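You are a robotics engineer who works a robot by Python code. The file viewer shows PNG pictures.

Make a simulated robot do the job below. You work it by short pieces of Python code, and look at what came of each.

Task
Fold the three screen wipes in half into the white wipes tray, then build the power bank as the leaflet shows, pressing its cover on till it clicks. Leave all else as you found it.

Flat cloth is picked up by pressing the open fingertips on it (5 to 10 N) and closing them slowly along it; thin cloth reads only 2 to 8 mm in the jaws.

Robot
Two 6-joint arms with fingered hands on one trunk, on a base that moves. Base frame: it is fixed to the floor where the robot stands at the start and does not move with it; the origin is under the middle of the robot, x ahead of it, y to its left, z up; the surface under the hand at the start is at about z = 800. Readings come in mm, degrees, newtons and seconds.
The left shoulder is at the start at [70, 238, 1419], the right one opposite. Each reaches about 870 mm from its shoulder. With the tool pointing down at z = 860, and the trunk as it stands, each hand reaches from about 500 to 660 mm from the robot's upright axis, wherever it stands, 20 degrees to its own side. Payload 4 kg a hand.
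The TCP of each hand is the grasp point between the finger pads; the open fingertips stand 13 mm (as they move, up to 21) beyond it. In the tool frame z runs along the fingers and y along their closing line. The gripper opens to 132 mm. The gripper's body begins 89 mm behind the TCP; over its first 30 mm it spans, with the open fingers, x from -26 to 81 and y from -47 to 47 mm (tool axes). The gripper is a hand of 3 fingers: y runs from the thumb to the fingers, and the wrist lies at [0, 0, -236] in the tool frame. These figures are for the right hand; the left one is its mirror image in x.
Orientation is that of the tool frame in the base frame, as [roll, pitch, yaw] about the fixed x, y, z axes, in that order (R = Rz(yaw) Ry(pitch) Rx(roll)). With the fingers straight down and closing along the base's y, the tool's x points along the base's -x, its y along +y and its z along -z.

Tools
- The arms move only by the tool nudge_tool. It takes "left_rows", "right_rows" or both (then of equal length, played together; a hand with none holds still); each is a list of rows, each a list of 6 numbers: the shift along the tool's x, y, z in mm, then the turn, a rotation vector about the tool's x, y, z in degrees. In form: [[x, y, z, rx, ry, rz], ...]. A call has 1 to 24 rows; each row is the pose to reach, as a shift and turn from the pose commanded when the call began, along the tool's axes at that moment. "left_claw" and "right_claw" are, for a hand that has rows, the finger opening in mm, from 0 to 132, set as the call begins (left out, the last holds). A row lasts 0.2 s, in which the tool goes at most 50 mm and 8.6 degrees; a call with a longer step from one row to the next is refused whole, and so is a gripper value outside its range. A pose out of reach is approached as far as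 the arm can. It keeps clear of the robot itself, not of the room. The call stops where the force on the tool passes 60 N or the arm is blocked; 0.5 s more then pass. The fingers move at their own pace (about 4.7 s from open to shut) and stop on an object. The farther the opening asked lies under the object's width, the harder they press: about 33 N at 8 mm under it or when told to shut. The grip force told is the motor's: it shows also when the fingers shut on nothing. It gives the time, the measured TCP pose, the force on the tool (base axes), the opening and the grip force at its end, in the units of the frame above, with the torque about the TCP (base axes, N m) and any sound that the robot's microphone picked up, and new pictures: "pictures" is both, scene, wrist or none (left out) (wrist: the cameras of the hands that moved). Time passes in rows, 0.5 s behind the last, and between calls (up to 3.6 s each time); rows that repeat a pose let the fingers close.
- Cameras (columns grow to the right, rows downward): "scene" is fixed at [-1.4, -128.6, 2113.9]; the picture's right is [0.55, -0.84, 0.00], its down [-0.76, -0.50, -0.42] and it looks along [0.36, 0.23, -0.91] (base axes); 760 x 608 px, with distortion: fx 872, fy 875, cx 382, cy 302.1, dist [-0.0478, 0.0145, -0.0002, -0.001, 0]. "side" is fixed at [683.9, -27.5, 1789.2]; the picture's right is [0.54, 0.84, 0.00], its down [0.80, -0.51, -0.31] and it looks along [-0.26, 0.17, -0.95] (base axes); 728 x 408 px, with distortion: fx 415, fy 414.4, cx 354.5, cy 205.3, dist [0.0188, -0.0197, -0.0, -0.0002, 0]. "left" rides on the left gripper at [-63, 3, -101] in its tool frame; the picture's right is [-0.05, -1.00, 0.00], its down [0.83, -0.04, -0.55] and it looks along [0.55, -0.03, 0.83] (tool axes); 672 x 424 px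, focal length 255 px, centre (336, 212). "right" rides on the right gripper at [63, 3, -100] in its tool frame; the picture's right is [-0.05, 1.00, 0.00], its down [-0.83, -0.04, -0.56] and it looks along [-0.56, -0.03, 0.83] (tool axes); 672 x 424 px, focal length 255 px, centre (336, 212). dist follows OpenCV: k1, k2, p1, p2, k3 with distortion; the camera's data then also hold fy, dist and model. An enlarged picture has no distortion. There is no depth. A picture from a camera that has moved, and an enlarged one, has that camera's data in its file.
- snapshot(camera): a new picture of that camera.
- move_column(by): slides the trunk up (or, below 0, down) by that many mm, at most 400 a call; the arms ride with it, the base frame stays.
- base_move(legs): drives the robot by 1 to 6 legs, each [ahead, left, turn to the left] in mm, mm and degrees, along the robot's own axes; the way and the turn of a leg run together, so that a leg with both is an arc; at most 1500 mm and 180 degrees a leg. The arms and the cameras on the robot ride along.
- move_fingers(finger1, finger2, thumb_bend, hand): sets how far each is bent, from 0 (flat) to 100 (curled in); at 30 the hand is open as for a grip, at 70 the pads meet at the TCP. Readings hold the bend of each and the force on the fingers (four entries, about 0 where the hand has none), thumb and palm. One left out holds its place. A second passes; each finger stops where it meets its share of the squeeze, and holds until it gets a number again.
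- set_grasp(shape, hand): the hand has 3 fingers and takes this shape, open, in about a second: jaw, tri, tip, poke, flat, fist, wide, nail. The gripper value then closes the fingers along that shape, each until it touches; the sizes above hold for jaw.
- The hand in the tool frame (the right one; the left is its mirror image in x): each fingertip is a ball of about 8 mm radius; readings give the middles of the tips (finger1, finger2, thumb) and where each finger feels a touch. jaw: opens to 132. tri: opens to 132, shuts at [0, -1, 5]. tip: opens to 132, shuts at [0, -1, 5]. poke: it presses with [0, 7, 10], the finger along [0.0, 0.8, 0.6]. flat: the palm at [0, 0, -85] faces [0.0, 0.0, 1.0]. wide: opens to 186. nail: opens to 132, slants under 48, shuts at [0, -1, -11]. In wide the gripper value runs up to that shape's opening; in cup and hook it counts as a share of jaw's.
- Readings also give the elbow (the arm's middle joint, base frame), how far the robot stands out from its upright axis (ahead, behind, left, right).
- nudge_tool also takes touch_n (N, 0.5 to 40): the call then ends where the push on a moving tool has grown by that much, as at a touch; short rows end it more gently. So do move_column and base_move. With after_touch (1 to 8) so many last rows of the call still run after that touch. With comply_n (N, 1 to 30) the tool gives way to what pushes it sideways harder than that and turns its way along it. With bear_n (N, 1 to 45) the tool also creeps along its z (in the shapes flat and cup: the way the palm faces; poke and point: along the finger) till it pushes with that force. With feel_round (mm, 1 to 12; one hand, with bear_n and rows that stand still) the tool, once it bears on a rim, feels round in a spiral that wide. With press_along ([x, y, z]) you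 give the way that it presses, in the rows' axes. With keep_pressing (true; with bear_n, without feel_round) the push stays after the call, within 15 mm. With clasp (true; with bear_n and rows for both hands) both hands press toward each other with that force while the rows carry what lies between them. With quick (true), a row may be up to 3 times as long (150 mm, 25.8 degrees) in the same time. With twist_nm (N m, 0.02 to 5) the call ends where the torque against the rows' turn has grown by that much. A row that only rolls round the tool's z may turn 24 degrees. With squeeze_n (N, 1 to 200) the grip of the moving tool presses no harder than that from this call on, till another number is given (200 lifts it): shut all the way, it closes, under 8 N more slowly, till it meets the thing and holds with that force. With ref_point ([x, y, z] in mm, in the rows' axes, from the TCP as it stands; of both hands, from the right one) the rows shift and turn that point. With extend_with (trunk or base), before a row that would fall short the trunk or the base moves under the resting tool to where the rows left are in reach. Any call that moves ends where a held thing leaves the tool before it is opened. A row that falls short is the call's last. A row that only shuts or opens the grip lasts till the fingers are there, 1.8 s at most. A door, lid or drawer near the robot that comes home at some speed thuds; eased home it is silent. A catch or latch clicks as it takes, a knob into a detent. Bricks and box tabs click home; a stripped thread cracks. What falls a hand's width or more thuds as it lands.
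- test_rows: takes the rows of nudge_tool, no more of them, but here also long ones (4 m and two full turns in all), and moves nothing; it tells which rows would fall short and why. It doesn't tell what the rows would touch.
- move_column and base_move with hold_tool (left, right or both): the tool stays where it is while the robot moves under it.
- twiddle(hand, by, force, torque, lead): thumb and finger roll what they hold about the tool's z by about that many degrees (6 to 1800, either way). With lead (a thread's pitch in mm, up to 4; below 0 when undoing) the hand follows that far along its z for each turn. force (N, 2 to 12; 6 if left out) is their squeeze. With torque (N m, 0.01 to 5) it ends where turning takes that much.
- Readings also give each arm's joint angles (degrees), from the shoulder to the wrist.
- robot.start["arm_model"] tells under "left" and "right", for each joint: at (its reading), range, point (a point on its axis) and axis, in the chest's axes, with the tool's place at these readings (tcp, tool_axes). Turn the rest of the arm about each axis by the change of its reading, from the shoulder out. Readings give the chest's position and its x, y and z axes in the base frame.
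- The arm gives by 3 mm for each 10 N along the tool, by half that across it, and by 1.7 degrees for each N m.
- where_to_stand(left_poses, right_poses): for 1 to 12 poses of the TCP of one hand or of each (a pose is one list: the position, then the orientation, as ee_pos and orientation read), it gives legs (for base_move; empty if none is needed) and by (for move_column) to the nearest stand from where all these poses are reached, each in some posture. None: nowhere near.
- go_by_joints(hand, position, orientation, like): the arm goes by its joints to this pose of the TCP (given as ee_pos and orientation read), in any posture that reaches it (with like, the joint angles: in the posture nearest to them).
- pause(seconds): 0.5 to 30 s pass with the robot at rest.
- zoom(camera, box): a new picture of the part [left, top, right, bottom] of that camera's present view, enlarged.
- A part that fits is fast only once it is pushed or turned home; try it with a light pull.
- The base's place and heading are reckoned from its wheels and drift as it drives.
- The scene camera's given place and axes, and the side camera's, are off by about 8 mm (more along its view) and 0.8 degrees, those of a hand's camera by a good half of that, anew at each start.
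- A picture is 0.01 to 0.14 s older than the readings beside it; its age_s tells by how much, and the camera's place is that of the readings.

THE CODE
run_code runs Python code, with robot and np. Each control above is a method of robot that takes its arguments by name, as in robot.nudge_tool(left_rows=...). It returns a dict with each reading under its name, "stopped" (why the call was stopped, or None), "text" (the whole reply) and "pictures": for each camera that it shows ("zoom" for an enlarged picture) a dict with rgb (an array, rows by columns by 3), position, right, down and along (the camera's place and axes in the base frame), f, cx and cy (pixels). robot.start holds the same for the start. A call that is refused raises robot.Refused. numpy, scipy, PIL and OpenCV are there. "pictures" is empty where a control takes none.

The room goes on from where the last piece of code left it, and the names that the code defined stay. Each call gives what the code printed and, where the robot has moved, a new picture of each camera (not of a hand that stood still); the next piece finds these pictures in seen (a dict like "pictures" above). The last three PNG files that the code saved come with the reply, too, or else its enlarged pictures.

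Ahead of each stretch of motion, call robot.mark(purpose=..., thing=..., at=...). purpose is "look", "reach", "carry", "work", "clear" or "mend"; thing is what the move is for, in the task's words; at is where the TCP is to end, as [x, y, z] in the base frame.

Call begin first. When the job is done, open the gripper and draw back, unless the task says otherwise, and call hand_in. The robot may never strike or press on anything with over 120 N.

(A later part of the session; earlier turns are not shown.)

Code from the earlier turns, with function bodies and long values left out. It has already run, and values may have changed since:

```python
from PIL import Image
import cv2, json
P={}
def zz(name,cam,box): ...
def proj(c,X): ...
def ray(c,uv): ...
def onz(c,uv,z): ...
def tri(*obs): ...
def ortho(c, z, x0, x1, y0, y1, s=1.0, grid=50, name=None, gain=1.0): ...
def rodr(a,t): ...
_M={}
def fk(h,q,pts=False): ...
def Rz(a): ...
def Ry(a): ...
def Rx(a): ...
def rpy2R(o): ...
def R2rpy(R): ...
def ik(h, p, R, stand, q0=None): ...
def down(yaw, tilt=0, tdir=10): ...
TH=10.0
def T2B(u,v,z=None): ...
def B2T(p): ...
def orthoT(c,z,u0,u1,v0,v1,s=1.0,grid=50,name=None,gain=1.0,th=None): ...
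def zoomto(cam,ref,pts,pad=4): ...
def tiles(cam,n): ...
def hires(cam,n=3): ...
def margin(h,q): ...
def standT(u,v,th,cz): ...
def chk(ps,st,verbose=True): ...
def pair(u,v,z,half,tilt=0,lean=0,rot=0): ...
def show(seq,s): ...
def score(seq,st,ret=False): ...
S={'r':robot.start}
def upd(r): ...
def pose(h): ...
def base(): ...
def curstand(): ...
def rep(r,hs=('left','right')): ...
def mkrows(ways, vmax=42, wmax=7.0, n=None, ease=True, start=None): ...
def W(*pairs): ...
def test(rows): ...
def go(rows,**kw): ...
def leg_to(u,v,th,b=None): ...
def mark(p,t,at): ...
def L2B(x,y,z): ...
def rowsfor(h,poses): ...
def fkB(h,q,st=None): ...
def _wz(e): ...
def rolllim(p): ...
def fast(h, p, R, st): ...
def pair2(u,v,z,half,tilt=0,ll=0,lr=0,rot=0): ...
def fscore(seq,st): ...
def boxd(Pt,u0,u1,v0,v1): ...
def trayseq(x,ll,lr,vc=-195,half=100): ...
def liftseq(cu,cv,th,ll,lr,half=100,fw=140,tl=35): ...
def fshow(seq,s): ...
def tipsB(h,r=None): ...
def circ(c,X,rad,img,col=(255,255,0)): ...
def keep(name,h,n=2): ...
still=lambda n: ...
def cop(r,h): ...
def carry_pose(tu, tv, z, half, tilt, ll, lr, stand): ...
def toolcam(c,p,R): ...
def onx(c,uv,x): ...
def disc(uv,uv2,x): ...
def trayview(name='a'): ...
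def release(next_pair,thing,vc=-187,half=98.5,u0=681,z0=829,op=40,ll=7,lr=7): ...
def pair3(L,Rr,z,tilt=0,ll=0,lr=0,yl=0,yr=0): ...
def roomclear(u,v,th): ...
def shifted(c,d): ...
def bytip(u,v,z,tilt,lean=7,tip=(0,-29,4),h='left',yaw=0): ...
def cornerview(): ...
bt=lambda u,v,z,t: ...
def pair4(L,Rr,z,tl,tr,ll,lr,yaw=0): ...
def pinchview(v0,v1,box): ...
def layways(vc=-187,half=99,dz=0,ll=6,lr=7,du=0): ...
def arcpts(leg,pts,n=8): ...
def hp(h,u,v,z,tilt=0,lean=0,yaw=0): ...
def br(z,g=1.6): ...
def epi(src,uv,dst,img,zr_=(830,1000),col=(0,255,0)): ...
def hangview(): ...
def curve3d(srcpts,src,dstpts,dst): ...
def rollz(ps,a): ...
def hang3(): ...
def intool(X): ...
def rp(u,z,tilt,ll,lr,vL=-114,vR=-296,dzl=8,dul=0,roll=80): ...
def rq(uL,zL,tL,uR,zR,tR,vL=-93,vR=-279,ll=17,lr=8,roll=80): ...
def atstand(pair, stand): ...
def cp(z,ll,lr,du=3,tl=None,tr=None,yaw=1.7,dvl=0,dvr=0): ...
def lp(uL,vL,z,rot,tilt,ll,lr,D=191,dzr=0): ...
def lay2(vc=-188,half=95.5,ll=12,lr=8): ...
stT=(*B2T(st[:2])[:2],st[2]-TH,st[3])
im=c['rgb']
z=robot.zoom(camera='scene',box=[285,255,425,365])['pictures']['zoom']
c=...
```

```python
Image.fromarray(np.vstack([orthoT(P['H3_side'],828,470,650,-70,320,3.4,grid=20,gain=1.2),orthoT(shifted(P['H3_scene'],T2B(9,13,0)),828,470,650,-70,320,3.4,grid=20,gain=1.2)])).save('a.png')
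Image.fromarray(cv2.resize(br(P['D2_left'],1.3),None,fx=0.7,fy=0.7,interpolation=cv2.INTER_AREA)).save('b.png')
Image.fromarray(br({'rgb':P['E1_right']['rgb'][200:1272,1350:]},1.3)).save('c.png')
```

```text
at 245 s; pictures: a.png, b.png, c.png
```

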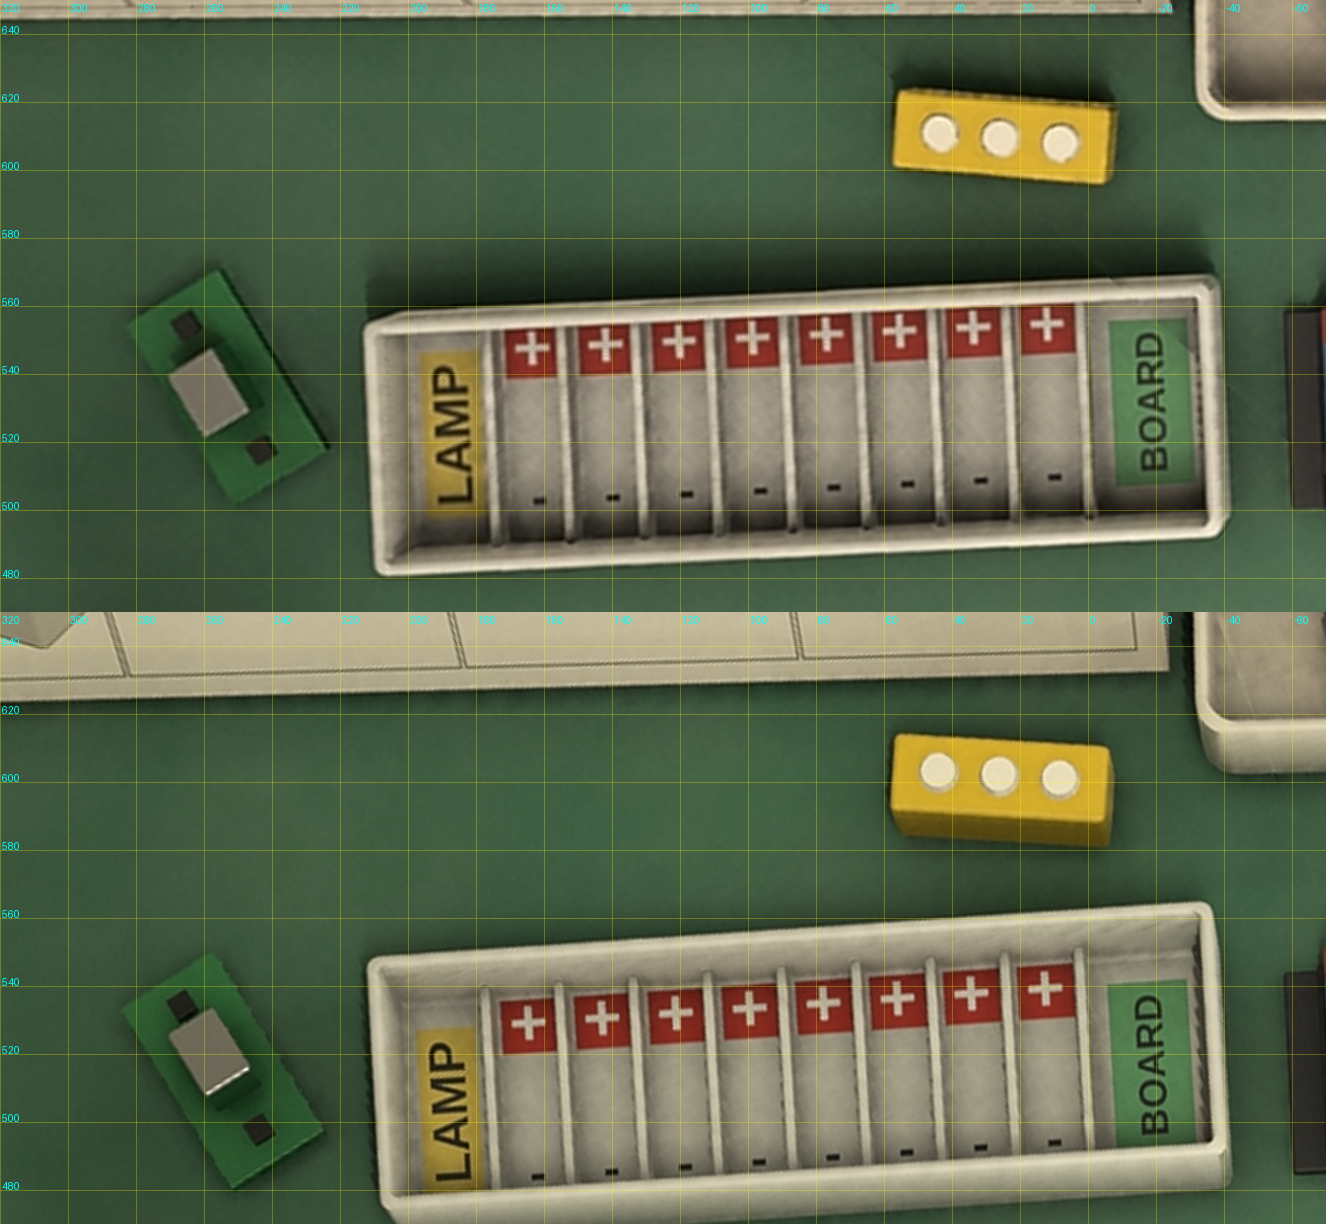

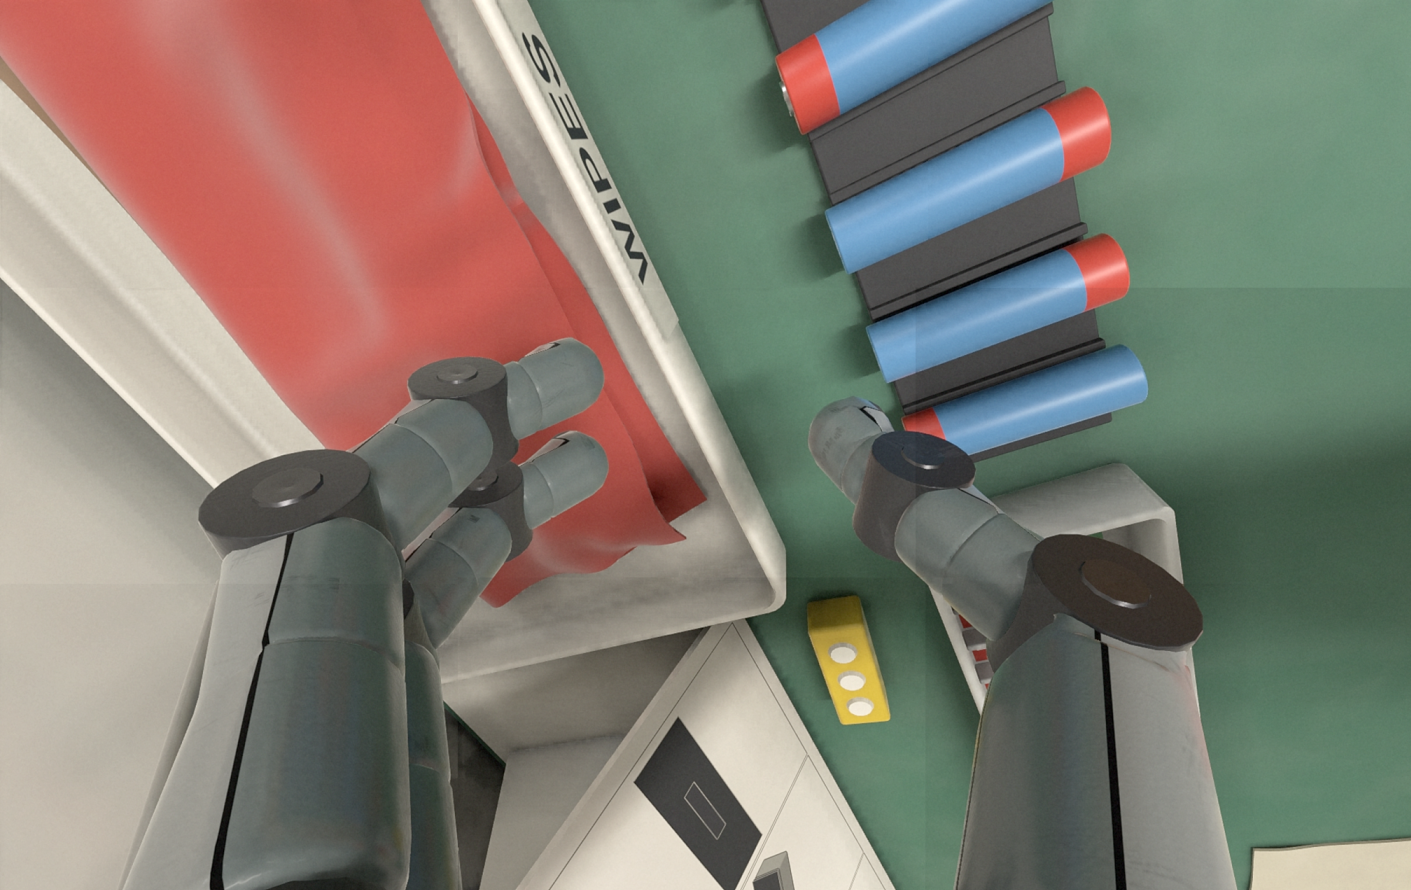

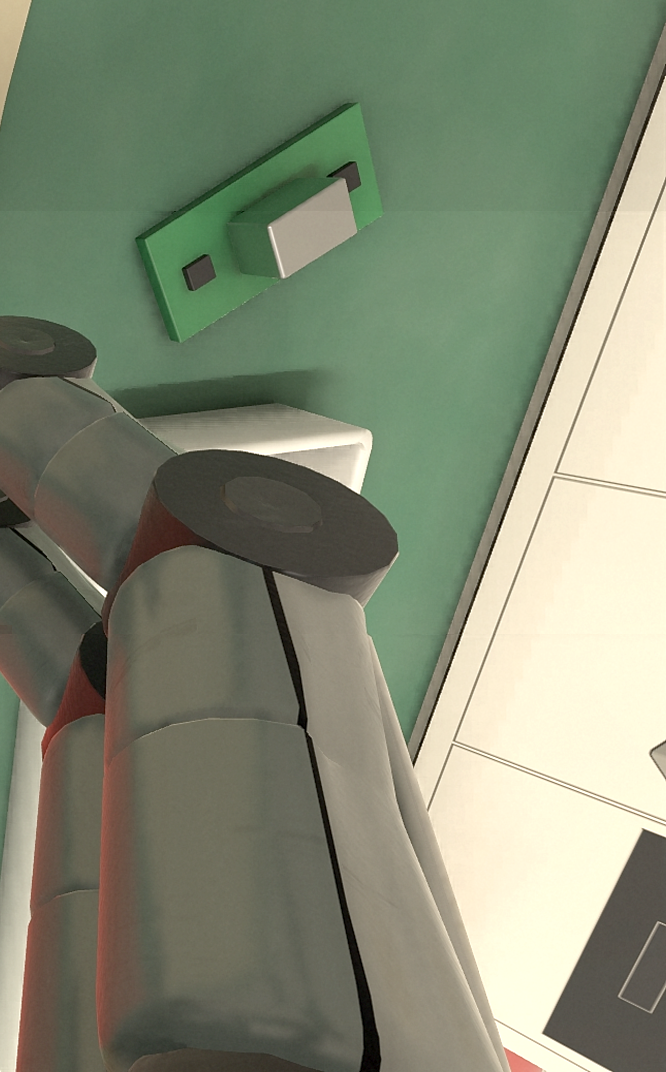

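```python
c=toolcam(seen['left'],*pose('left'))
def onx(c,uv,x):
    o,d=ray(c,uv); return o+d*(x-o[0])/d[0]
print(c['position'],c['right'],c['down'],c['along'])
for nm,pts in [('32',[(234,179),(153,229),(421,214),(512,272)]),('45',[(218,178),(134,234),(436,216),(519,273)]),('0',[(283,178),(208,222),(378,211),(460,261)]),('50',[(211,178),(126,235),(443,218),(526,275)])]:
    print(nm,[onx(c,p,x).round(1).tolist() for p,x in zip(pts,(-22,-23,-10,-11))])
print(robot.start.keys())
print(S['r']['left_fingertips'])
```

```text
[ -63.1    3.6 -101.3] [-0.1 -1.   0. ] [ 0.8 -0.  -0.6] [ 0.6 -0.   0.8]
32 [[-22.0, 36.7, -22.0], [-23.0, 46.0, -52.1], [-10.0, -31.6, -20.4], [-11.0, -49.4, -50.0]]
45 [[-22.0, 42.2, -21.8], [-23.0, 49.1, -54.3], [-10.0, -37.1, -21.3], [-11.0, -51.3, -50.3]]
0 [[-22.0, 20.4, -19.4], [-23.0, 34.4, -48.4], [-10.0, -15.2, -19.6], [-11.0, -35.8, -46.3]]
50 [[-22.0, 44.5, -22.0], [-23.0, 50.7, -54.7], [-10.0, -39.4, -22.4], [-11.0, -52.9, -50.9]]
dict_keys(['stopped', 'text', 't', 'left_ee_pos', 'left_orientation', 'left_wrist_force', 'left_moment', 'left_gripper_width', 'left_grip_force', 'left_shape', 'left_bend', 'left_finger forces', 'left_fingertips', 'left_joint angles', 'left_elbow', 'right_ee_pos', 'right_orientation', 'right_wrist_force', 'right_moment', 'right_gripper_width', 'right_grip_force', 'right_shape', 'right_bend', 'right_finger forces', 'right_fingertips', 'right_joint angles', 'right_elbow', 'trunk travel left (down, up)', 'robot x, y, heading', 'stands out', 'chest position', 'chest axes', 'pictures', 'arm_model'])
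[[-11.8, 23.6, 5.3], [12.0, 22.7, 4.8], [0.6, -24.7, 3.9]]
at 245 s; pictures: none, as the robot has not moved
```

```python
print(_M['left']['rng'])
pts=[(607,32),(519,196),(532,263),(530,-13),(530,-76),(530,-330),(525,92)]
def vt(u,v,z): return {'left':(T2B(u,v,z),down(TH))}
def sc_(st,pts): return fscore([vt(u,v,z) for u,v in pts for z in (815,870)],st)
res=[]
for th in range(-60,-19,5):
  for u in range(-140,-10,15):
    for v in range(-120,120,20):
      if roomclear(u,v,th)<25: continue
      for cz in (1203,1250,1300):
        st=standT(u,v,th,cz); s=sc_(st,pts)
        if s>-1: res.append((s,sc_(st,[(597,480)]),u,v,th,cz,roomclear(u,v,th)))
res.sort(reverse=True)
for b in res[:8]: print(np.round(b,1))
print()
for b in sorted(res,key=lambda b:-min(b[0],b[1]))[:8]: print(np.round(b,1))
print()
for b in sorted([x for x in res if x[5]==1203],key=lambda b:-b[0])[:8]: print(np.round(b,1))
```

```text
[[ -66.  170.]
 [ -23.  147.]
 [   2.  144.]
 [-164.  164.]
 [-115.  115.]
 [-172.  172.]]
[   6.6  -19.1 -140.   -80.   -60.  1300.   121.9]
[   6.4  -19.7 -140.  -100.   -55.  1300.   114.5]
[   6.3  -21.3 -140.  -100.   -60.  1300.   109.7]
[   6.3  -15.2 -125.   -60.   -60.  1300.   124.5]
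[   6.3  -23.6 -140.  -120.   -60.  1300.    98.7]
[   6.2  -16.7 -125.  -100.   -50.  1300.   111.9]
[   6.2  -15.8 -125.   -80.   -55.  1300.   117.4]
[   6.2  -16.9 -140.   -60.   -60.  1300.   135.1]

[   5.5    6.6  -20.    20.   -55.  1300.   137.1]
[   6.     5.5  -35.    40.   -60.  1300.   160.3]
[   5.5    9.3  -20.    60.   -60.  1300.   170.6]
[   5.3    7.1  -20.    40.   -60.  1300.   152.7]
[   6.     4.9  -35.    20.   -55.  1300.   146.4]
[   4.5    7.3  -65.    60.   -60.  1250.   192.5]
[   4.4    4.4  -20.     0.   -55.  1300.   121.4]
[   4.2    5.   -20.    20.   -60.  1300.   135.4]

[   3.7    6.   -95.    60.   -60.  1203.   172.8]
[   3.4   -3.7 -140.    20.   -60.  1203.   127.9]
[   3.4   -2.5 -125.     0.   -55.  1203.   140.4]
[   3.3    2.1 -110.    40.   -60.  1203.   157.8]
[   3.1   -6.5 -140.   -20.   -55.  1203.   130.4]
[   3.    -1.9 -125.    20.   -60.  1203.   142.9]
[   2.8    0.2 -125.    40.   -60.  1203.   142.8]
[   2.8   -5.8 -140.     0.   -60.  1203.   129.3]
at 245 s; pictures: none, as the robot has not moved
```

```python
Image.fromarray(br({'rgb':P['H3_scene']['rgb'][1150:,200:2100]},1.8)).save('a.png')
Image.fromarray(br({'rgb':P['H3_side']['rgb'][:1224,:1300]},1.5)).save('b.png')
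```

```text
at 245 s; pictures: a.png, b.png
```

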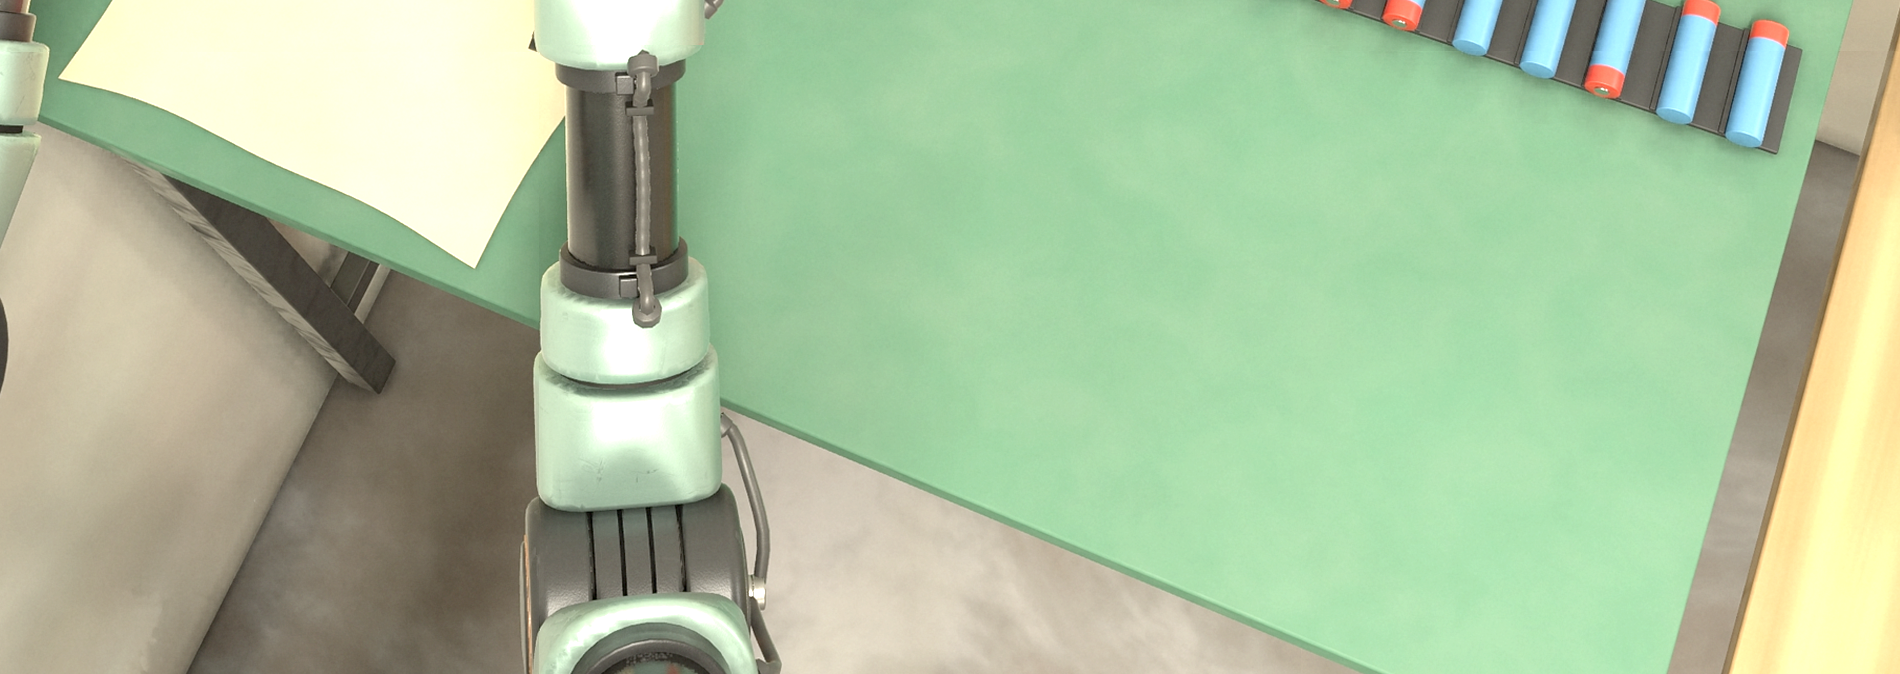

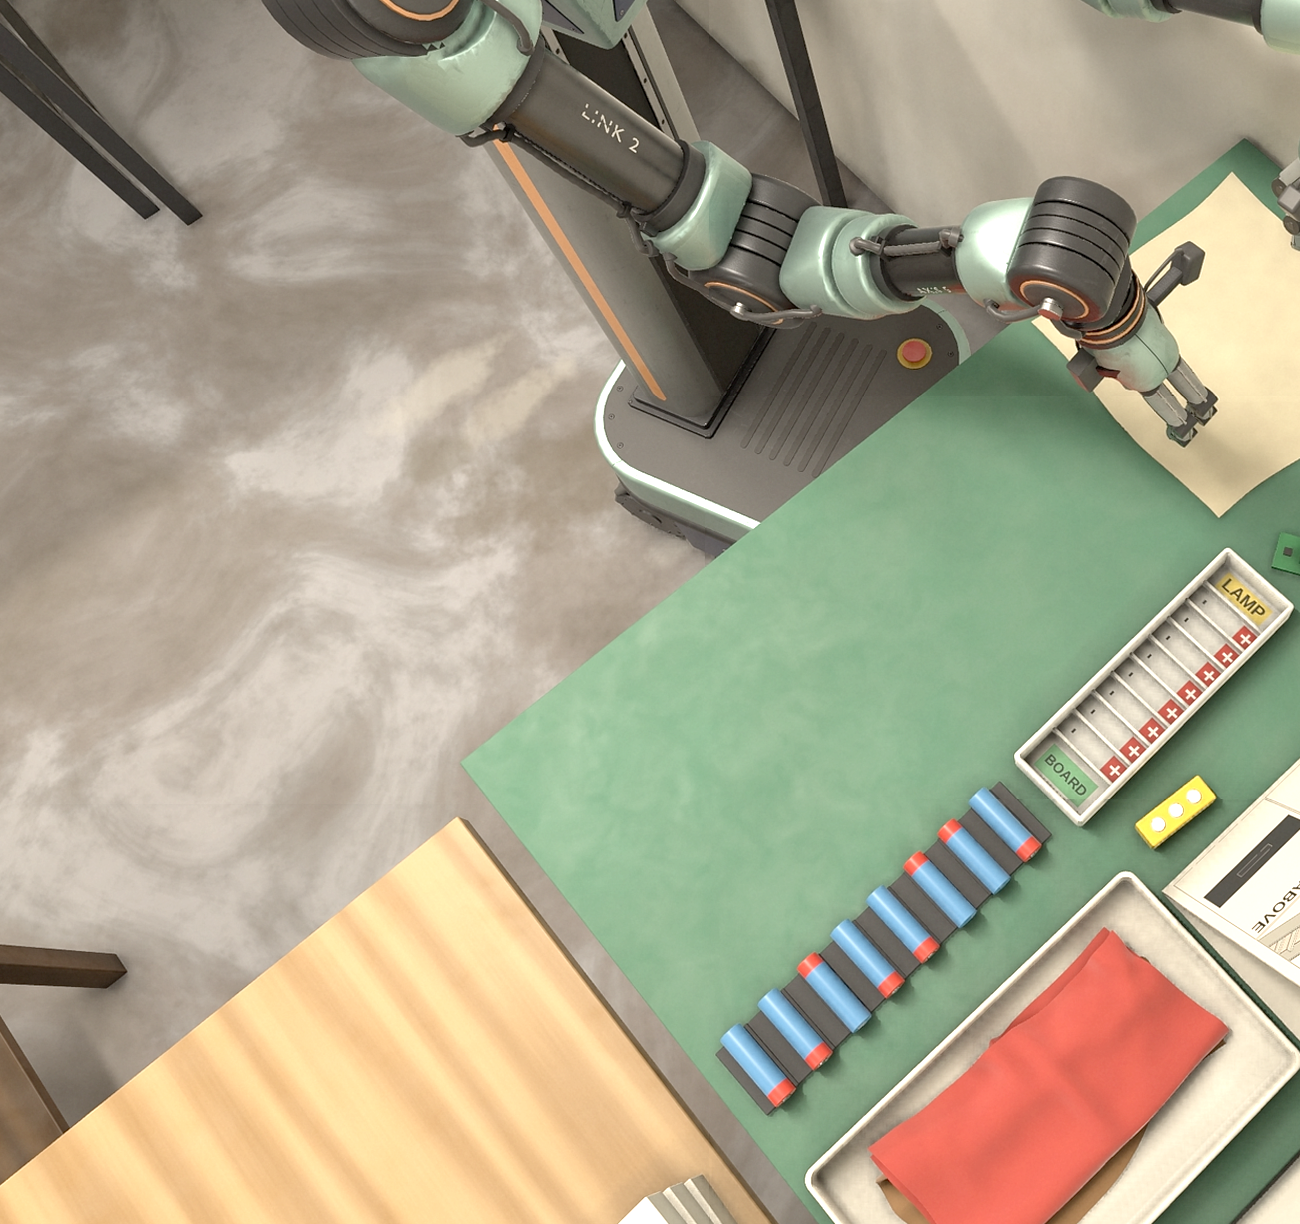

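```python
def q_of(u,v,z,yaw,st):
    q,e,pts=ik('left',T2B(u,v,z),down(TH+yaw),st); return q,e,pts
for s in [(-90,55,-58,1203),(-50,40,-57,1270)]:
    st=standT(*s); print(s,round(roomclear(*s[:3])))
    for nm,u,v,yaws in [('lamp',607,32,(-3,177)),('lbay',519,196,(93,-87)),('board',532,263,(120,-60)),('bbay',530,-13,(93,-87)),('c8',530,-330,(90,-90)),('c1',530,-76,(90,-90)),('s1',520,172,(93,-87)),('s8',528,15,(93,-87)),('cover',597,476,(90,-90)),('case',525,92,(3,183))]:
        out=[]
        for y in yaws:
            q,e,pts=q_of(u,v,822,y,st); out.append((q.round().astype(int).tolist(),round(e,1)))
        print('  ',nm,out,'elbow',B2T(pts[2]).round())
```

```text
(-90, 55, -58, 1203) 175
   lamp [([-14, 79, 91, 79, -76, 56], 0.0), ([-14, 80, 91, 79, -76, -124], 0.0)] elbow [ 424.  278. 1140.]
   lbay [([-37, 90, 82, 98, -76, 140], 102.1), ([-37, 90, 82, 98, -76, -40], 102.1)] elbow [ 434.  273. 1186.]
   board [([-49, 90, 57, 124, -75, 132], 110.9), ([-49, 90, 57, 124, -75, -48], 110.9)] elbow [ 431.  276. 1181.]
   bbay [([-13, 74, 106, 71, -83, 167], 0.0), ([-13, 74, 106, 71, -83, -13], 0.0)] elbow [ 415.  278. 1109.]
   c8 [([53, 8, 45, 5, -99, 142], 0.0), ([53, 8, 45, 5, -99, -38], 0.0)] elbow [ 333.  -83. 1038.]
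   c1 [([8, 48, 100, 49, -105, 156], 0.0), ([8, 48, 100, 49, -105, -24], 0.0)] elbow [382. 197. 995.]
   s1 [([-34, 90, 88, 94, -76, 148], 92.5), ([-34, 90, 88, 94, -76, -32], 92.4)] elbow [ 434.  272. 1187.]
   s8 [([-26, 90, 106, 83, -67, 169], 10.1), ([-26, 90, 106, 83, -67, -11], 10.1)] elbow [ 435.  270. 1191.]
   cover [([-66, 79, 21, 154, -73, 57], 31.3), ([-66, 79, 21, 154, -73, -123], 31.3)] elbow [ 392.  328. 1151.]
   case [([-29, 90, 100, 86, -73, 72], 53.1), ([-29, 90, 100, 86, -73, -108], 53.1)] elbow [ 435.  271. 1189.]
(-50, 40, -57, 1270) 170
   lamp [([-18, 70, 94, 69, -74, 58], 0.0), ([-18, 70, 94, 69, -74, -122], 0.0)] elbow [ 438.  281. 1158.]
   lbay [([-51, 90, 94, 88, -56, 155], 85.1), ([-51, 90, 94, 88, -56, -25], 85.0)] elbow [ 467.  271. 1247.]
   board [([-63, 90, 70, 127, -53, 136], 96.7), ([-63, 90, 70, 127, -53, -44], 96.7)] elbow [ 464.  276. 1244.]
   bbay [([-16, 61, 108, 58, -83, 166], 0.0), ([-16, 61, 108, 58, -83, -14], 0.0)] elbow [ 414.  277. 1112.]
   c8 [([43, 5, 52, 4, -95, 144], 0.0), ([43, 5, 52, 4, -95, -36], 0.0)] elbow [ 342.  -75. 1059.]
   c1 [([0, 41, 103, 42, -99, 155], 0.0), ([0, 41, 103, 42, -99, -25], 0.0)] elbow [ 380.  202. 1029.]
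   s1 [([-49, 90, 99, 83, -57, 161], 75.4), ([-49, 90, 99, 83, -57, -19], 75.4)] elbow [ 467.  270. 1248.]
   s8 [([-29, 76, 110, 67, -68, 171], 0.0), ([-29, 76, 110, 67, -68, -9], 0.0)] elbow [ 443.  291. 1189.]
   cover [([-66, 74, 31, 152, -61, 57], 27.7), ([-66, 74, 31, 152, -61, -123], 27.7)] elbow [ 408.  338. 1207.]
   case [([-43, 90, 107, 76, -57, 82], 37.2), ([-43, 90, 107, 76, -57, -98], 37.2)] elbow [ 468.  269. 1250.]
at 245 s; pictures: none, as the robot has not moved
```

```python
def fm(h,p,R,st):
    pit,ro,e,wp,mg=fast(h,p,R,st)
    return min(mg,(68-ro)/4,(pit+55)/4)
def sc_(st,pts,h='left',zs=(815,865)): return min(fm(h,T2B(u,v,z),down(TH),st) for u,v in pts for z in zs)
ptsA=[(607,32),(519,196),(532,263),(530,-13),(530,-76),(530,-330),(525,92)]
res=[]
for th in range(-60,-9,5):
  for u in range(-170,10,15):
    for v in range(-240,60,20):
      if roomclear(u,v,th)<25: continue
      for cz in (1203,1260,1320):
        st=standT(u,v,th,cz); s=sc_(st,ptsA)
        if s>-3: res.append((s,sc_(st,[(597,476)]),u,v,th,cz,roomclear(u,v,th)))
res.sort(reverse=True)
for cz in (1203,1260,1320):
    for b in [x for x in res if x[5]==cz][:3]: print(np.round(b,1))
print()
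for b in sorted(res,key=lambda b:-min(b[0],b[1]))[:4]: print(np.round(b,1))
```

```text
[  -0.3  -24.  -170.  -180.   -30.  1203.   132.3]
[  -0.5  -28.9 -155.  -240.   -25.  1203.   100. ]
[  -0.5  -28.6 -170.  -220.   -25.  1203.   121.6]
[   1.4  -23.1 -125.  -200.   -25.  1260.    89.6]
[   1.4  -27.  -140.  -220.   -25.  1260.    95.4]
[   1.3  -26.2 -110.  -240.   -20.  1260.    65.1]
[   2.2  -25.7  -80.  -240.   -20.  1320.    39.1]
[   1.6  -22.7  -95.  -200.   -25.  1320.    62.6]
[   1.5  -26.5 -110.  -220.   -25.  1320.    67.3]

[  -2.7   -3.6  -65.   -80.   -25.  1260.    85.9]
[  -2.    -5.6  -65.  -100.   -25.  1260.    77.3]
[  -2.6   -7.3  -50.  -100.   -25.  1320.    64.5]
[  -2.2   -7.4  -80.  -100.   -25.  1260.    90.7]
at 245 s; pictures: none, as the robot has not moved
```

```python
from scipy.optimize import minimize
def opt(pts,x0,czfix=None,rcmin=40):
    def f(x):
        cz=czfix or x[3]
        return -min(sc_(standT(x[0],x[1],x[2]/10,cz),pts),(roomclear(x[0],x[1],x[2]/10)-rcmin)/5+2.5)
    best=None
    for k in range(6):
        x=np.array(x0,float)+np.random.RandomState(k).randn(4)*[20,30,40,30]*(k>0)
        s=minimize(f,x,method='Nelder-Mead',options=dict(initial_simplex=np.vstack([x,x+np.diag([25,25,40,30])]),maxfev=500))
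        if best is None or s.fun<best.fun: best=s
    x=best.x; return -best.fun,(x[0],x[1],x[2]/10,czfix or x[3])
for cz in (1260,1300,1340,1380,1420):
    m,s=opt(ptsA,(-80,-230,-210,cz),cz); print(cz,round(m,1),np.round(s,1),round(roomclear(*s[:3])))
    m,s2=opt([(597,476),(525,92)],(-20,-30,-100,cz),cz); print('   cover',round(m,1),np.round(s2,1),round(roomclear(*s2[:3])))
```

```text
1260 2.1 [-131.6 -222.   -23.9 1260. ] 88
   cover 5.4 [-105.   195.6  -22.  1260. ] 55
1300 3.1 [ -91.2 -233.   -19.8 1300. ] 51
   cover 6.5 [ -93.1  194.7  -25.1 1300. ] 63
1340 2.7 [ -79.5 -226.8  -22.2 1340. ] 41
   cover 6.6 [ -79.1  190.2  -26.7 1340. ] 72
1380 2.0 [ -69.7 -208.5  -26.9 1380. ] 37
   cover 6.3 [ -60.8  195.6  -29.  1380. ] 72
1420 1.2 [ -67.3 -192.1  -33.8 1420. ] 34
   cover 6.0 [ -39.9  193.7  -31.  1420. ] 80
at 245 s; pictures: none, as the robot has not moved
```

```python
S1=(-92,-230,-20.3,1300); st=standT(*S1); print(round(roomclear(*S1[:3])))
for nm,u,v,yaws in [('lamp',607,32,(-3,177)),('lbay',519,196,(93,-87)),('board',532,263,(120,-60)),('bbay',530,-13,(93,-87)),('c8',530,-330,(90,-90)),('c1',530,-76,(90,-90)),('s1',520,172,(93,-87)),('s8',528,15,(93,-87))]:
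    out=[]
    for y in yaws:
        q,e,pts=q_of(u,v,822,y,st); out.append((q.round().astype(int).tolist(),round(e,1)))
    print('  ',nm,out,'elbow',B2T(pts[2]).round(),round(fm('left',T2B(u,v,822),down(TH),st),1),round(fm('left',T2B(u,v,875),down(TH),st),1))
leg=leg_to(*S1[:3]); print(leg)
for a in arcpts(leg,[pose('right')[0]],5): print(a)
```

```text
52
   lamp [([38, 27, 48, 21, -89, 0], 0.0), ([32, 27, 57, 21, -90, -172], 22.1)] elbow [ 273.   45. 1075.] 4.5 7.7
   lbay [([11, 50, 64, 49, -85, 94], 0.0), ([11, 50, 64, 49, -85, -86], 0.0)] elbow [ 206.  178. 1106.] 4.4 2.8
   board [([21, 51, 46, 47, -81, 107], 0.0), ([21, 51, 45, 47, -81, -73], 0.0)] elbow [ 236.  170. 1125.] 3.8 2.7
   bbay [([20, 26, 78, 24, -99, 108], 0.0), ([20, 26, 78, 24, -99, -72], 0.0)] elbow [ 221.   56. 1039.] 7.8 3.9
   c8 [([44, -12, 44, -9, -89, 119], 0.0), ([44, -12, 44, -9, -89, -61], 0.0)] elbow [ 256. -175. 1095.] 3.5 3.3
   c1 [([23, 17, 77, 16, -100, 107], 0.0), ([23, 17, 77, 16, -100, -73], 0.0)] elbow [ 225.    6. 1030.] 6.8 2.6
   s1 [([11, 49, 68, 47, -86, 97], 0.0), ([11, 49, 68, 47, -86, -83], 0.0)] elbow [ 206.  170. 1098.] 4.8 3.3
   s8 [([18, 30, 78, 28, -97, 107], 0.0), ([18, 30, 78, 28, -97, -73], 0.0)] elbow [ 218.   79. 1045.] 8.4 4.7
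[-16.603107375395147, -109.11677269958084, -17.3]
([array([ 632., -289.])], 24)
([array([ 616., -352.])], 29)
([array([ 596., -413.])], 39)
([array([ 572., -473.])], 46)
([array([ 545., -532.])], 49)
([array([ 515., -589.])], 52)
at 245 s; pictures: none, as the robot has not moved
```

```python
pl={'left':pose('left')}
fshow([pl],stT[:3]+(1250,)); fshow([pl],stT[:3]+(1300,)); fshow([pl],S1)
ok=min(fscore([pl],standT(*stT[:3],c)) for c in (1250,1300))
print(ok)
if ok>0:
    mark('reach','power bank lamp',T2B(607,32,820))
    r=upd(robot.move_column(by=97,hold_tool='left')); rep(r)
    if not r['stopped']:
        r=upd(robot.base_move(legs=[leg_to(*S1[:3])],hold_tool='left')); rep(r)
        st=curstand(); stT=(*B2T(st[:2])[:2],st[2]-TH,st[3]); print(stT)
```

```text
[('l', array([ 34.1, -12.2,  77.2,  81.4,   1.2]))]
    [('l', array([ 31.9, -11.4,  71.7,  73.8,   1.4]))]
    [('l', array([19.5, 28.9, 83.8, 71.2, 19.4]))]
1.2334843474159118
t 247.1 stopped None base [-31.0, -134.3, 7.0] chest z 1299.4
  left pos [639.9, 20.1, 904.6] T [633.7 -91.3 904.6] ori [149.1, 18.0, 89.3] F [-0.3, -0.1, 0.3] w 32.3 g 0.1 ff [0.0, 0.1, 0.0, 0.0, 0.1, 0.0] q [31.4, -11.3, 0.0, 73.3, 8.3, -74.5, 0.6]
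  right pos [673.1, -175.3, 1001.8] T [ 632.4 -289.5 1001.8] ori [150.5, -10.6, 105.8] F [-0.7, 1.2, -0.2] w 31.4 g 0.0 ff [0.0, 0.0, 0.0, 0.1, 0.1, 0.0] q [39.5, -8.3, 0.0, 80.5, 5.3, -91.2, -1.0]
t 250.3 stopped None base [-54.4, -246.4, -10.0] chest z 1299.5
  left pos [638.0, 25.2, 904.6] T [632.7 -86.  904.6] ori [149.3, 18.1, 89.9] F [-0.2, 0.3, 0.3] w 32.3 g 0.2 ff [0.0, 0.1, 0.1, 0.1, 0.0, 0.0] q [19.2, 29.6, 0.0, 84.7, 41.1, -71.4, 11.5]
  right pos [612.1, -486.1, 1002.3] T [ 518.4 -585.  1002.3] ori [150.5, -10.5, 89.0] F [-0.3, 1.3, 0.1] w 31.4 g 0.0 ff [0.0, 0.0, 0.0, 0.1, 0.0, 0.1] q [39.5, -8.3, 0.0, 80.6, 5.3, -91.2, -1.0]
(np.float64(-96.36045274099575), np.float64(-233.21016947712707), np.float64(-20.0), 1299.5)
at 250 s; pictures: scene, right, left, side
```

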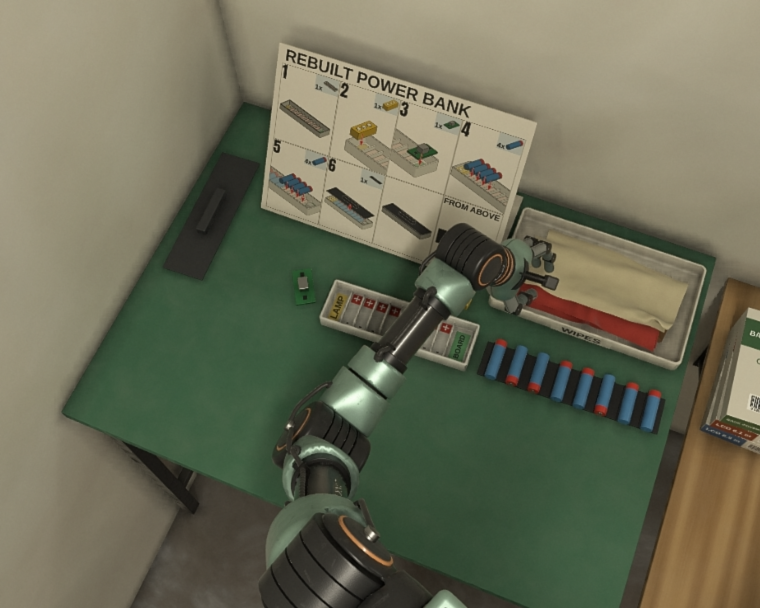

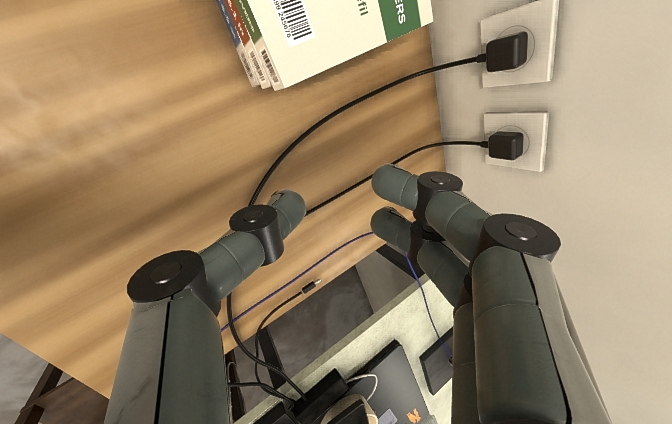

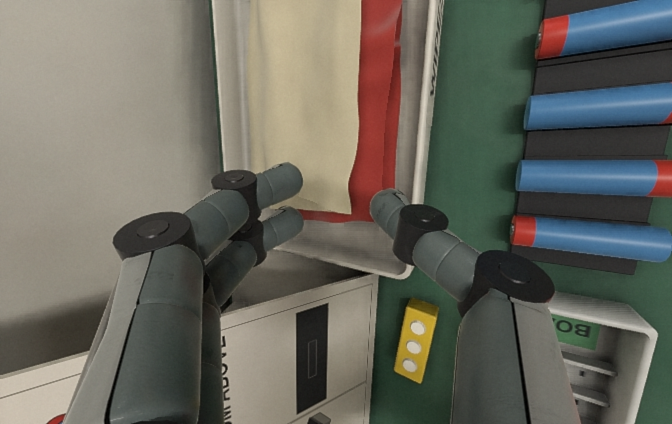

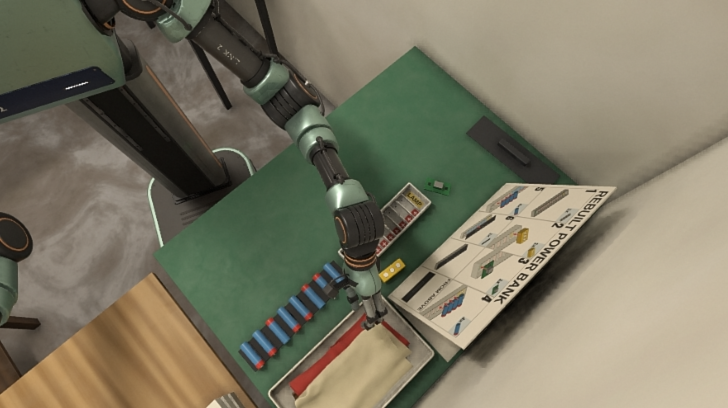

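```python
keep('G0','left',3)
c=P['G0']; print(B2T(onz(c,(414*3,347.5*3),820)))
def vp(u,v,z,yaw): return (T2B(u,v,z),down(TH+yaw))
rows,ab=mkrows({'left':[hp('left',615,-20,895,12,9,-2),vp(607,34,862,-3)]},vmax=36,wmax=7); print(len(rows['left']))
t=robot.test_rows(left_rows=rows['left']); print(t['text'][:100])
if 'every row' in t['text']:
    r=go(rows,left_claw=33)
    c=keep('G1','left',3); Image.fromarray(cv2.resize(br(c,1.3),None,fx=0.7,fy=0.7,interpolation=cv2.INTER_AREA)).save('a.png')
```

```text
[599.4  40.  820. ]
7
every row is in reach
left fingertips at the last pose, as now bent (base frame): [[616.0, 129.0, 85
t 252.1 stopped None base [-54.4, -246.4, -10.0] chest z 1299.5
  left pos [592.1, 139.5, 862.7] T [607.3  34.6 862.7] ori [-179.8, 0.0, 97.0] F [0.0, -0.1, 0.2] w 34.0 g 0.2 ff [0.0, 0.0, 0.0, 0.0, 0.0, 0.0] q [37.5, 28.6, 0.0, 55.6, 22.5, -96.3, 1.0]
  | left joints allow a turn about the tool's z of: [170.0, -170.0]
at 252 s; pictures: scene, left, side, a.png
```

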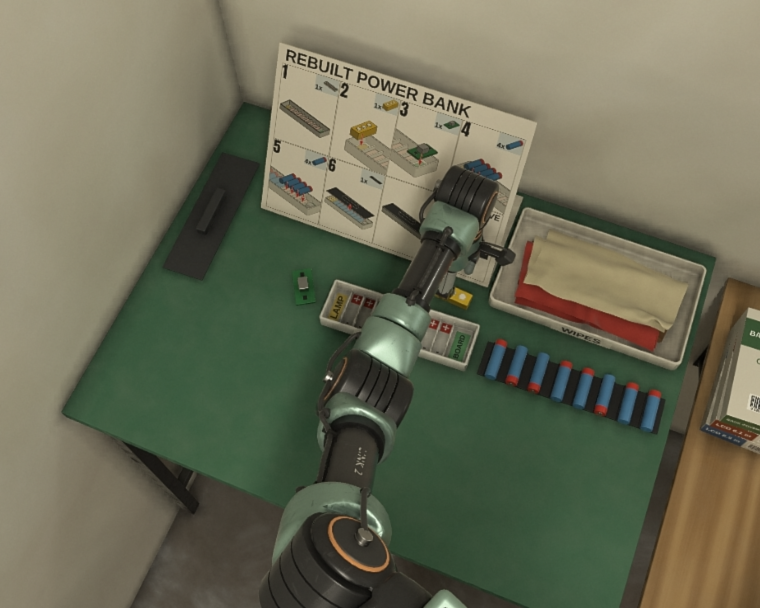

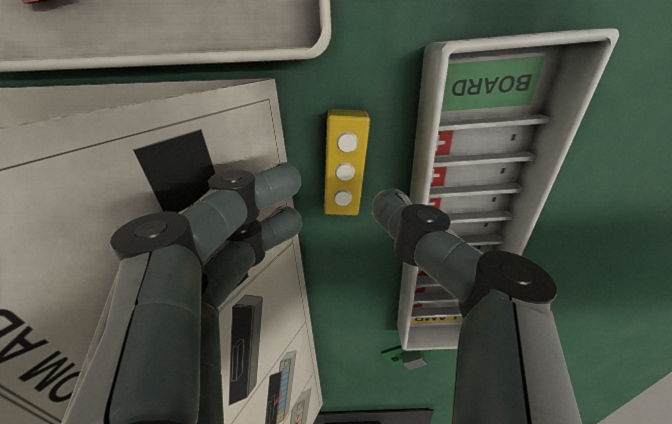

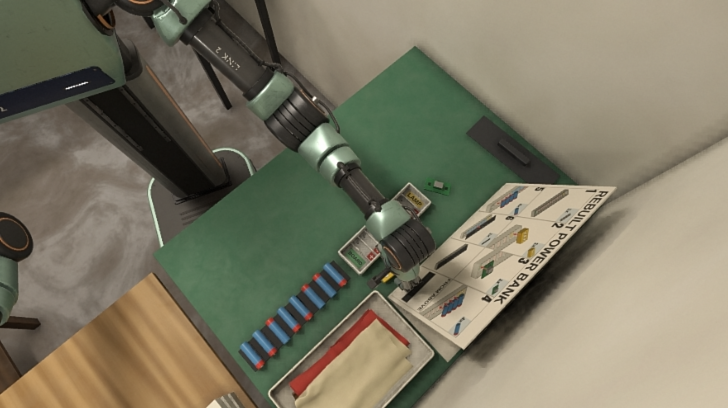

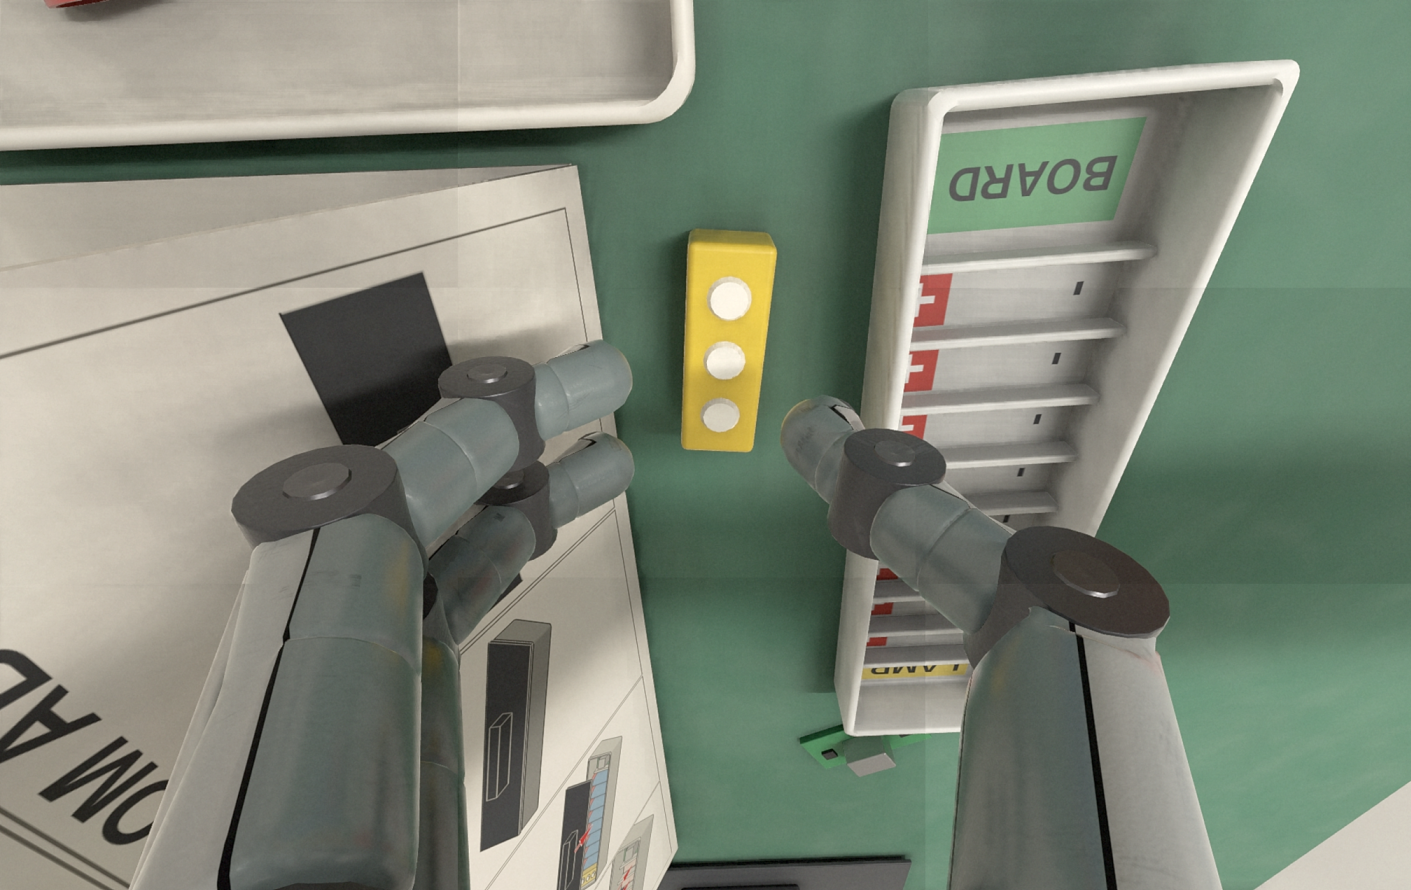

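```python
def patch(c,X,half=8,s=12):
    n=int(2*half*s); g=(np.arange(n)+0.5)/s-half
    Xg=np.array(X)+np.stack([np.repeat(-g[:,None],n,1),np.repeat(-g[None],n,0),np.zeros((n,n))],-1)@Rz(TH).T
    u=proj(c,Xg).astype(np.float32)
    return cv2.remap(np.ascontiguousarray(c['rgb']),u[...,0],u[...,1],cv2.INTER_CUBIC),Xg
def blob(c,X,kind,half=8,it=2):
    for _ in range(it):
        im,Xg=patch(c,X,half); f=cv2.GaussianBlur(im.astype(np.float32),(0,0),1.5); R_,G_,B_=f[...,0],f[...,1],f[...,2]
        val={'lens':B_,'dark':-(R_+G_+B_)/3,'plus':G_/(R_+1),'chip':-G_,'block':R_}[kind]
        n=val.shape[0]; cen=val[n//6:5*n//6,n//6:5*n//6]
        hi=np.percentile(cen,99.3 if kind=='dark' else 92); lo=np.percentile(val,50 if kind=='dark' else 20)
        m=(val>(0.62*hi+0.38*lo if kind=='lens' else (hi+lo)/2)).astype(np.uint8)
        k,lab,stt,ce=cv2.connectedComponentsWithStats(m)
        if k<2: return None,im
        cand=[i for i in range(1,k) if stt[i,4]>120] or [1]
        i=min(cand,key=lambda i:np.linalg.norm(ce[i]-n/2)); X=Xg[lab==i].mean(0)
    touch=stt[i,0]==0 or stt[i,1]==0 or stt[i,0]+stt[i,2]==n or stt[i,1]+stt[i,3]==n
    vis=np.clip(im*1.3,0,255).astype(np.uint8); cs,_=cv2.findContours((lab==i).astype(np.uint8),cv2.RETR_EXTERNAL,cv2.CHAIN_APPROX_NONE); cv2.drawContours(vis,cs,-1,(0,0,255) if not touch else (255,0,255),1)
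    return (None if touch else proj(c,X[None])[0]),vis
# first guesses from the side camera
sd=P['H3_side']
def sideX(u,v,z):  # point seen at (u,v) in the z=828 top view of the side camera
    return onz(sd,proj(sd,T2B(u,v,828)[None])[0],z)
FE={}
for i,(u,v) in enumerate([(611,43.8),(609.5,26),(608,8.2)]): FE['L%d'%i]=(sideX(u,v,820),'lens')
for i in range(8):
    FE['M%d'%i]=(sideX(502.6+i*1.0,161.3-i*21.63,804.5),'dark'); FE['P%d'%i]=(sideX(547.6+i*1.0,163.5-i*21.63,804.5),'plus')
FE['K0']=(sideX(554.4,265.3,804.5),'chip'); FE['K1']=(sideX(517.6,243,804.5),'chip'); FE['B']=(sideX(534.7,258.5,815),'block')
OB={}
def observe(key,names,dT=(0,0,0),show=None,cam=None):
    c=cam or P[key]; ims=[]
    for n in names:
        X,kind=FE[n]; uv,vis=blob(c,X+T2B(*dT),kind,half={'block':15,'plus':7.5,'dark':5.5,'chip':6.5}.get(kind,8))
        vis=cv2.resize(vis,(110,110)); cv2.putText(vis,key[-7:]+' '+n,(2,10),0,0.35,(0,255,0),1); ims.append(vis)
        if uv is not None: OB[(key,n)]=uv
    return ims
def sheet(ims,name='a',w=12):
    ims=ims+[np.zeros_like(ims[0])]*((-len(ims))%w)
    Image.fromarray(np.vstack([np.hstack(ims[i:i+w]) for i in range(0,len(ims),w)])).save(name+'.png')
ims=observe('H3_side',list(FE))
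ims+=observe('H3_scene',[n for n in FE if n[0] in 'L'],(-5,-13,0))+observe('H3_scene',[n for n in FE if n[0] in 'MP'],(-6,-13,0))+observe('H3_scene',['K0','K1','B'],(-9,-14,0))
for k in ['G0','G1','F1_left','D1_left','D2_left']:
    uv={'G0':(414*3,347.5*3),'G1':(345.5*3,172*3),'F1_left':(413*3,347.5*3),'D1_left':(403*3,336*3),'D2_left':(852/0.7,682/0.7)}[k]
    d=B2T(onz(P[k],uv,820)-FE['L1'][0]); print(k,d)
    ims+=observe(k,['L0','L1','L2']+(['M7','M6','M5','M4'] if k=='G1' else ['M7'] if k in('G0','F1_left') else []),tuple(d))
ims+=observe('E1_right',['K1','B'],(-4,5,0))
sheet(ims)
```

```text
G0 [-9.6 12.6  0. ]
G1 [-7.6 10.8  0. ]
F1_left [-6.5  8.9  0. ]
D1_left [-3.   9.3  0. ]
D2_left [-1.7 11.3  0. ]
at 252 s; pictures: a.png
```

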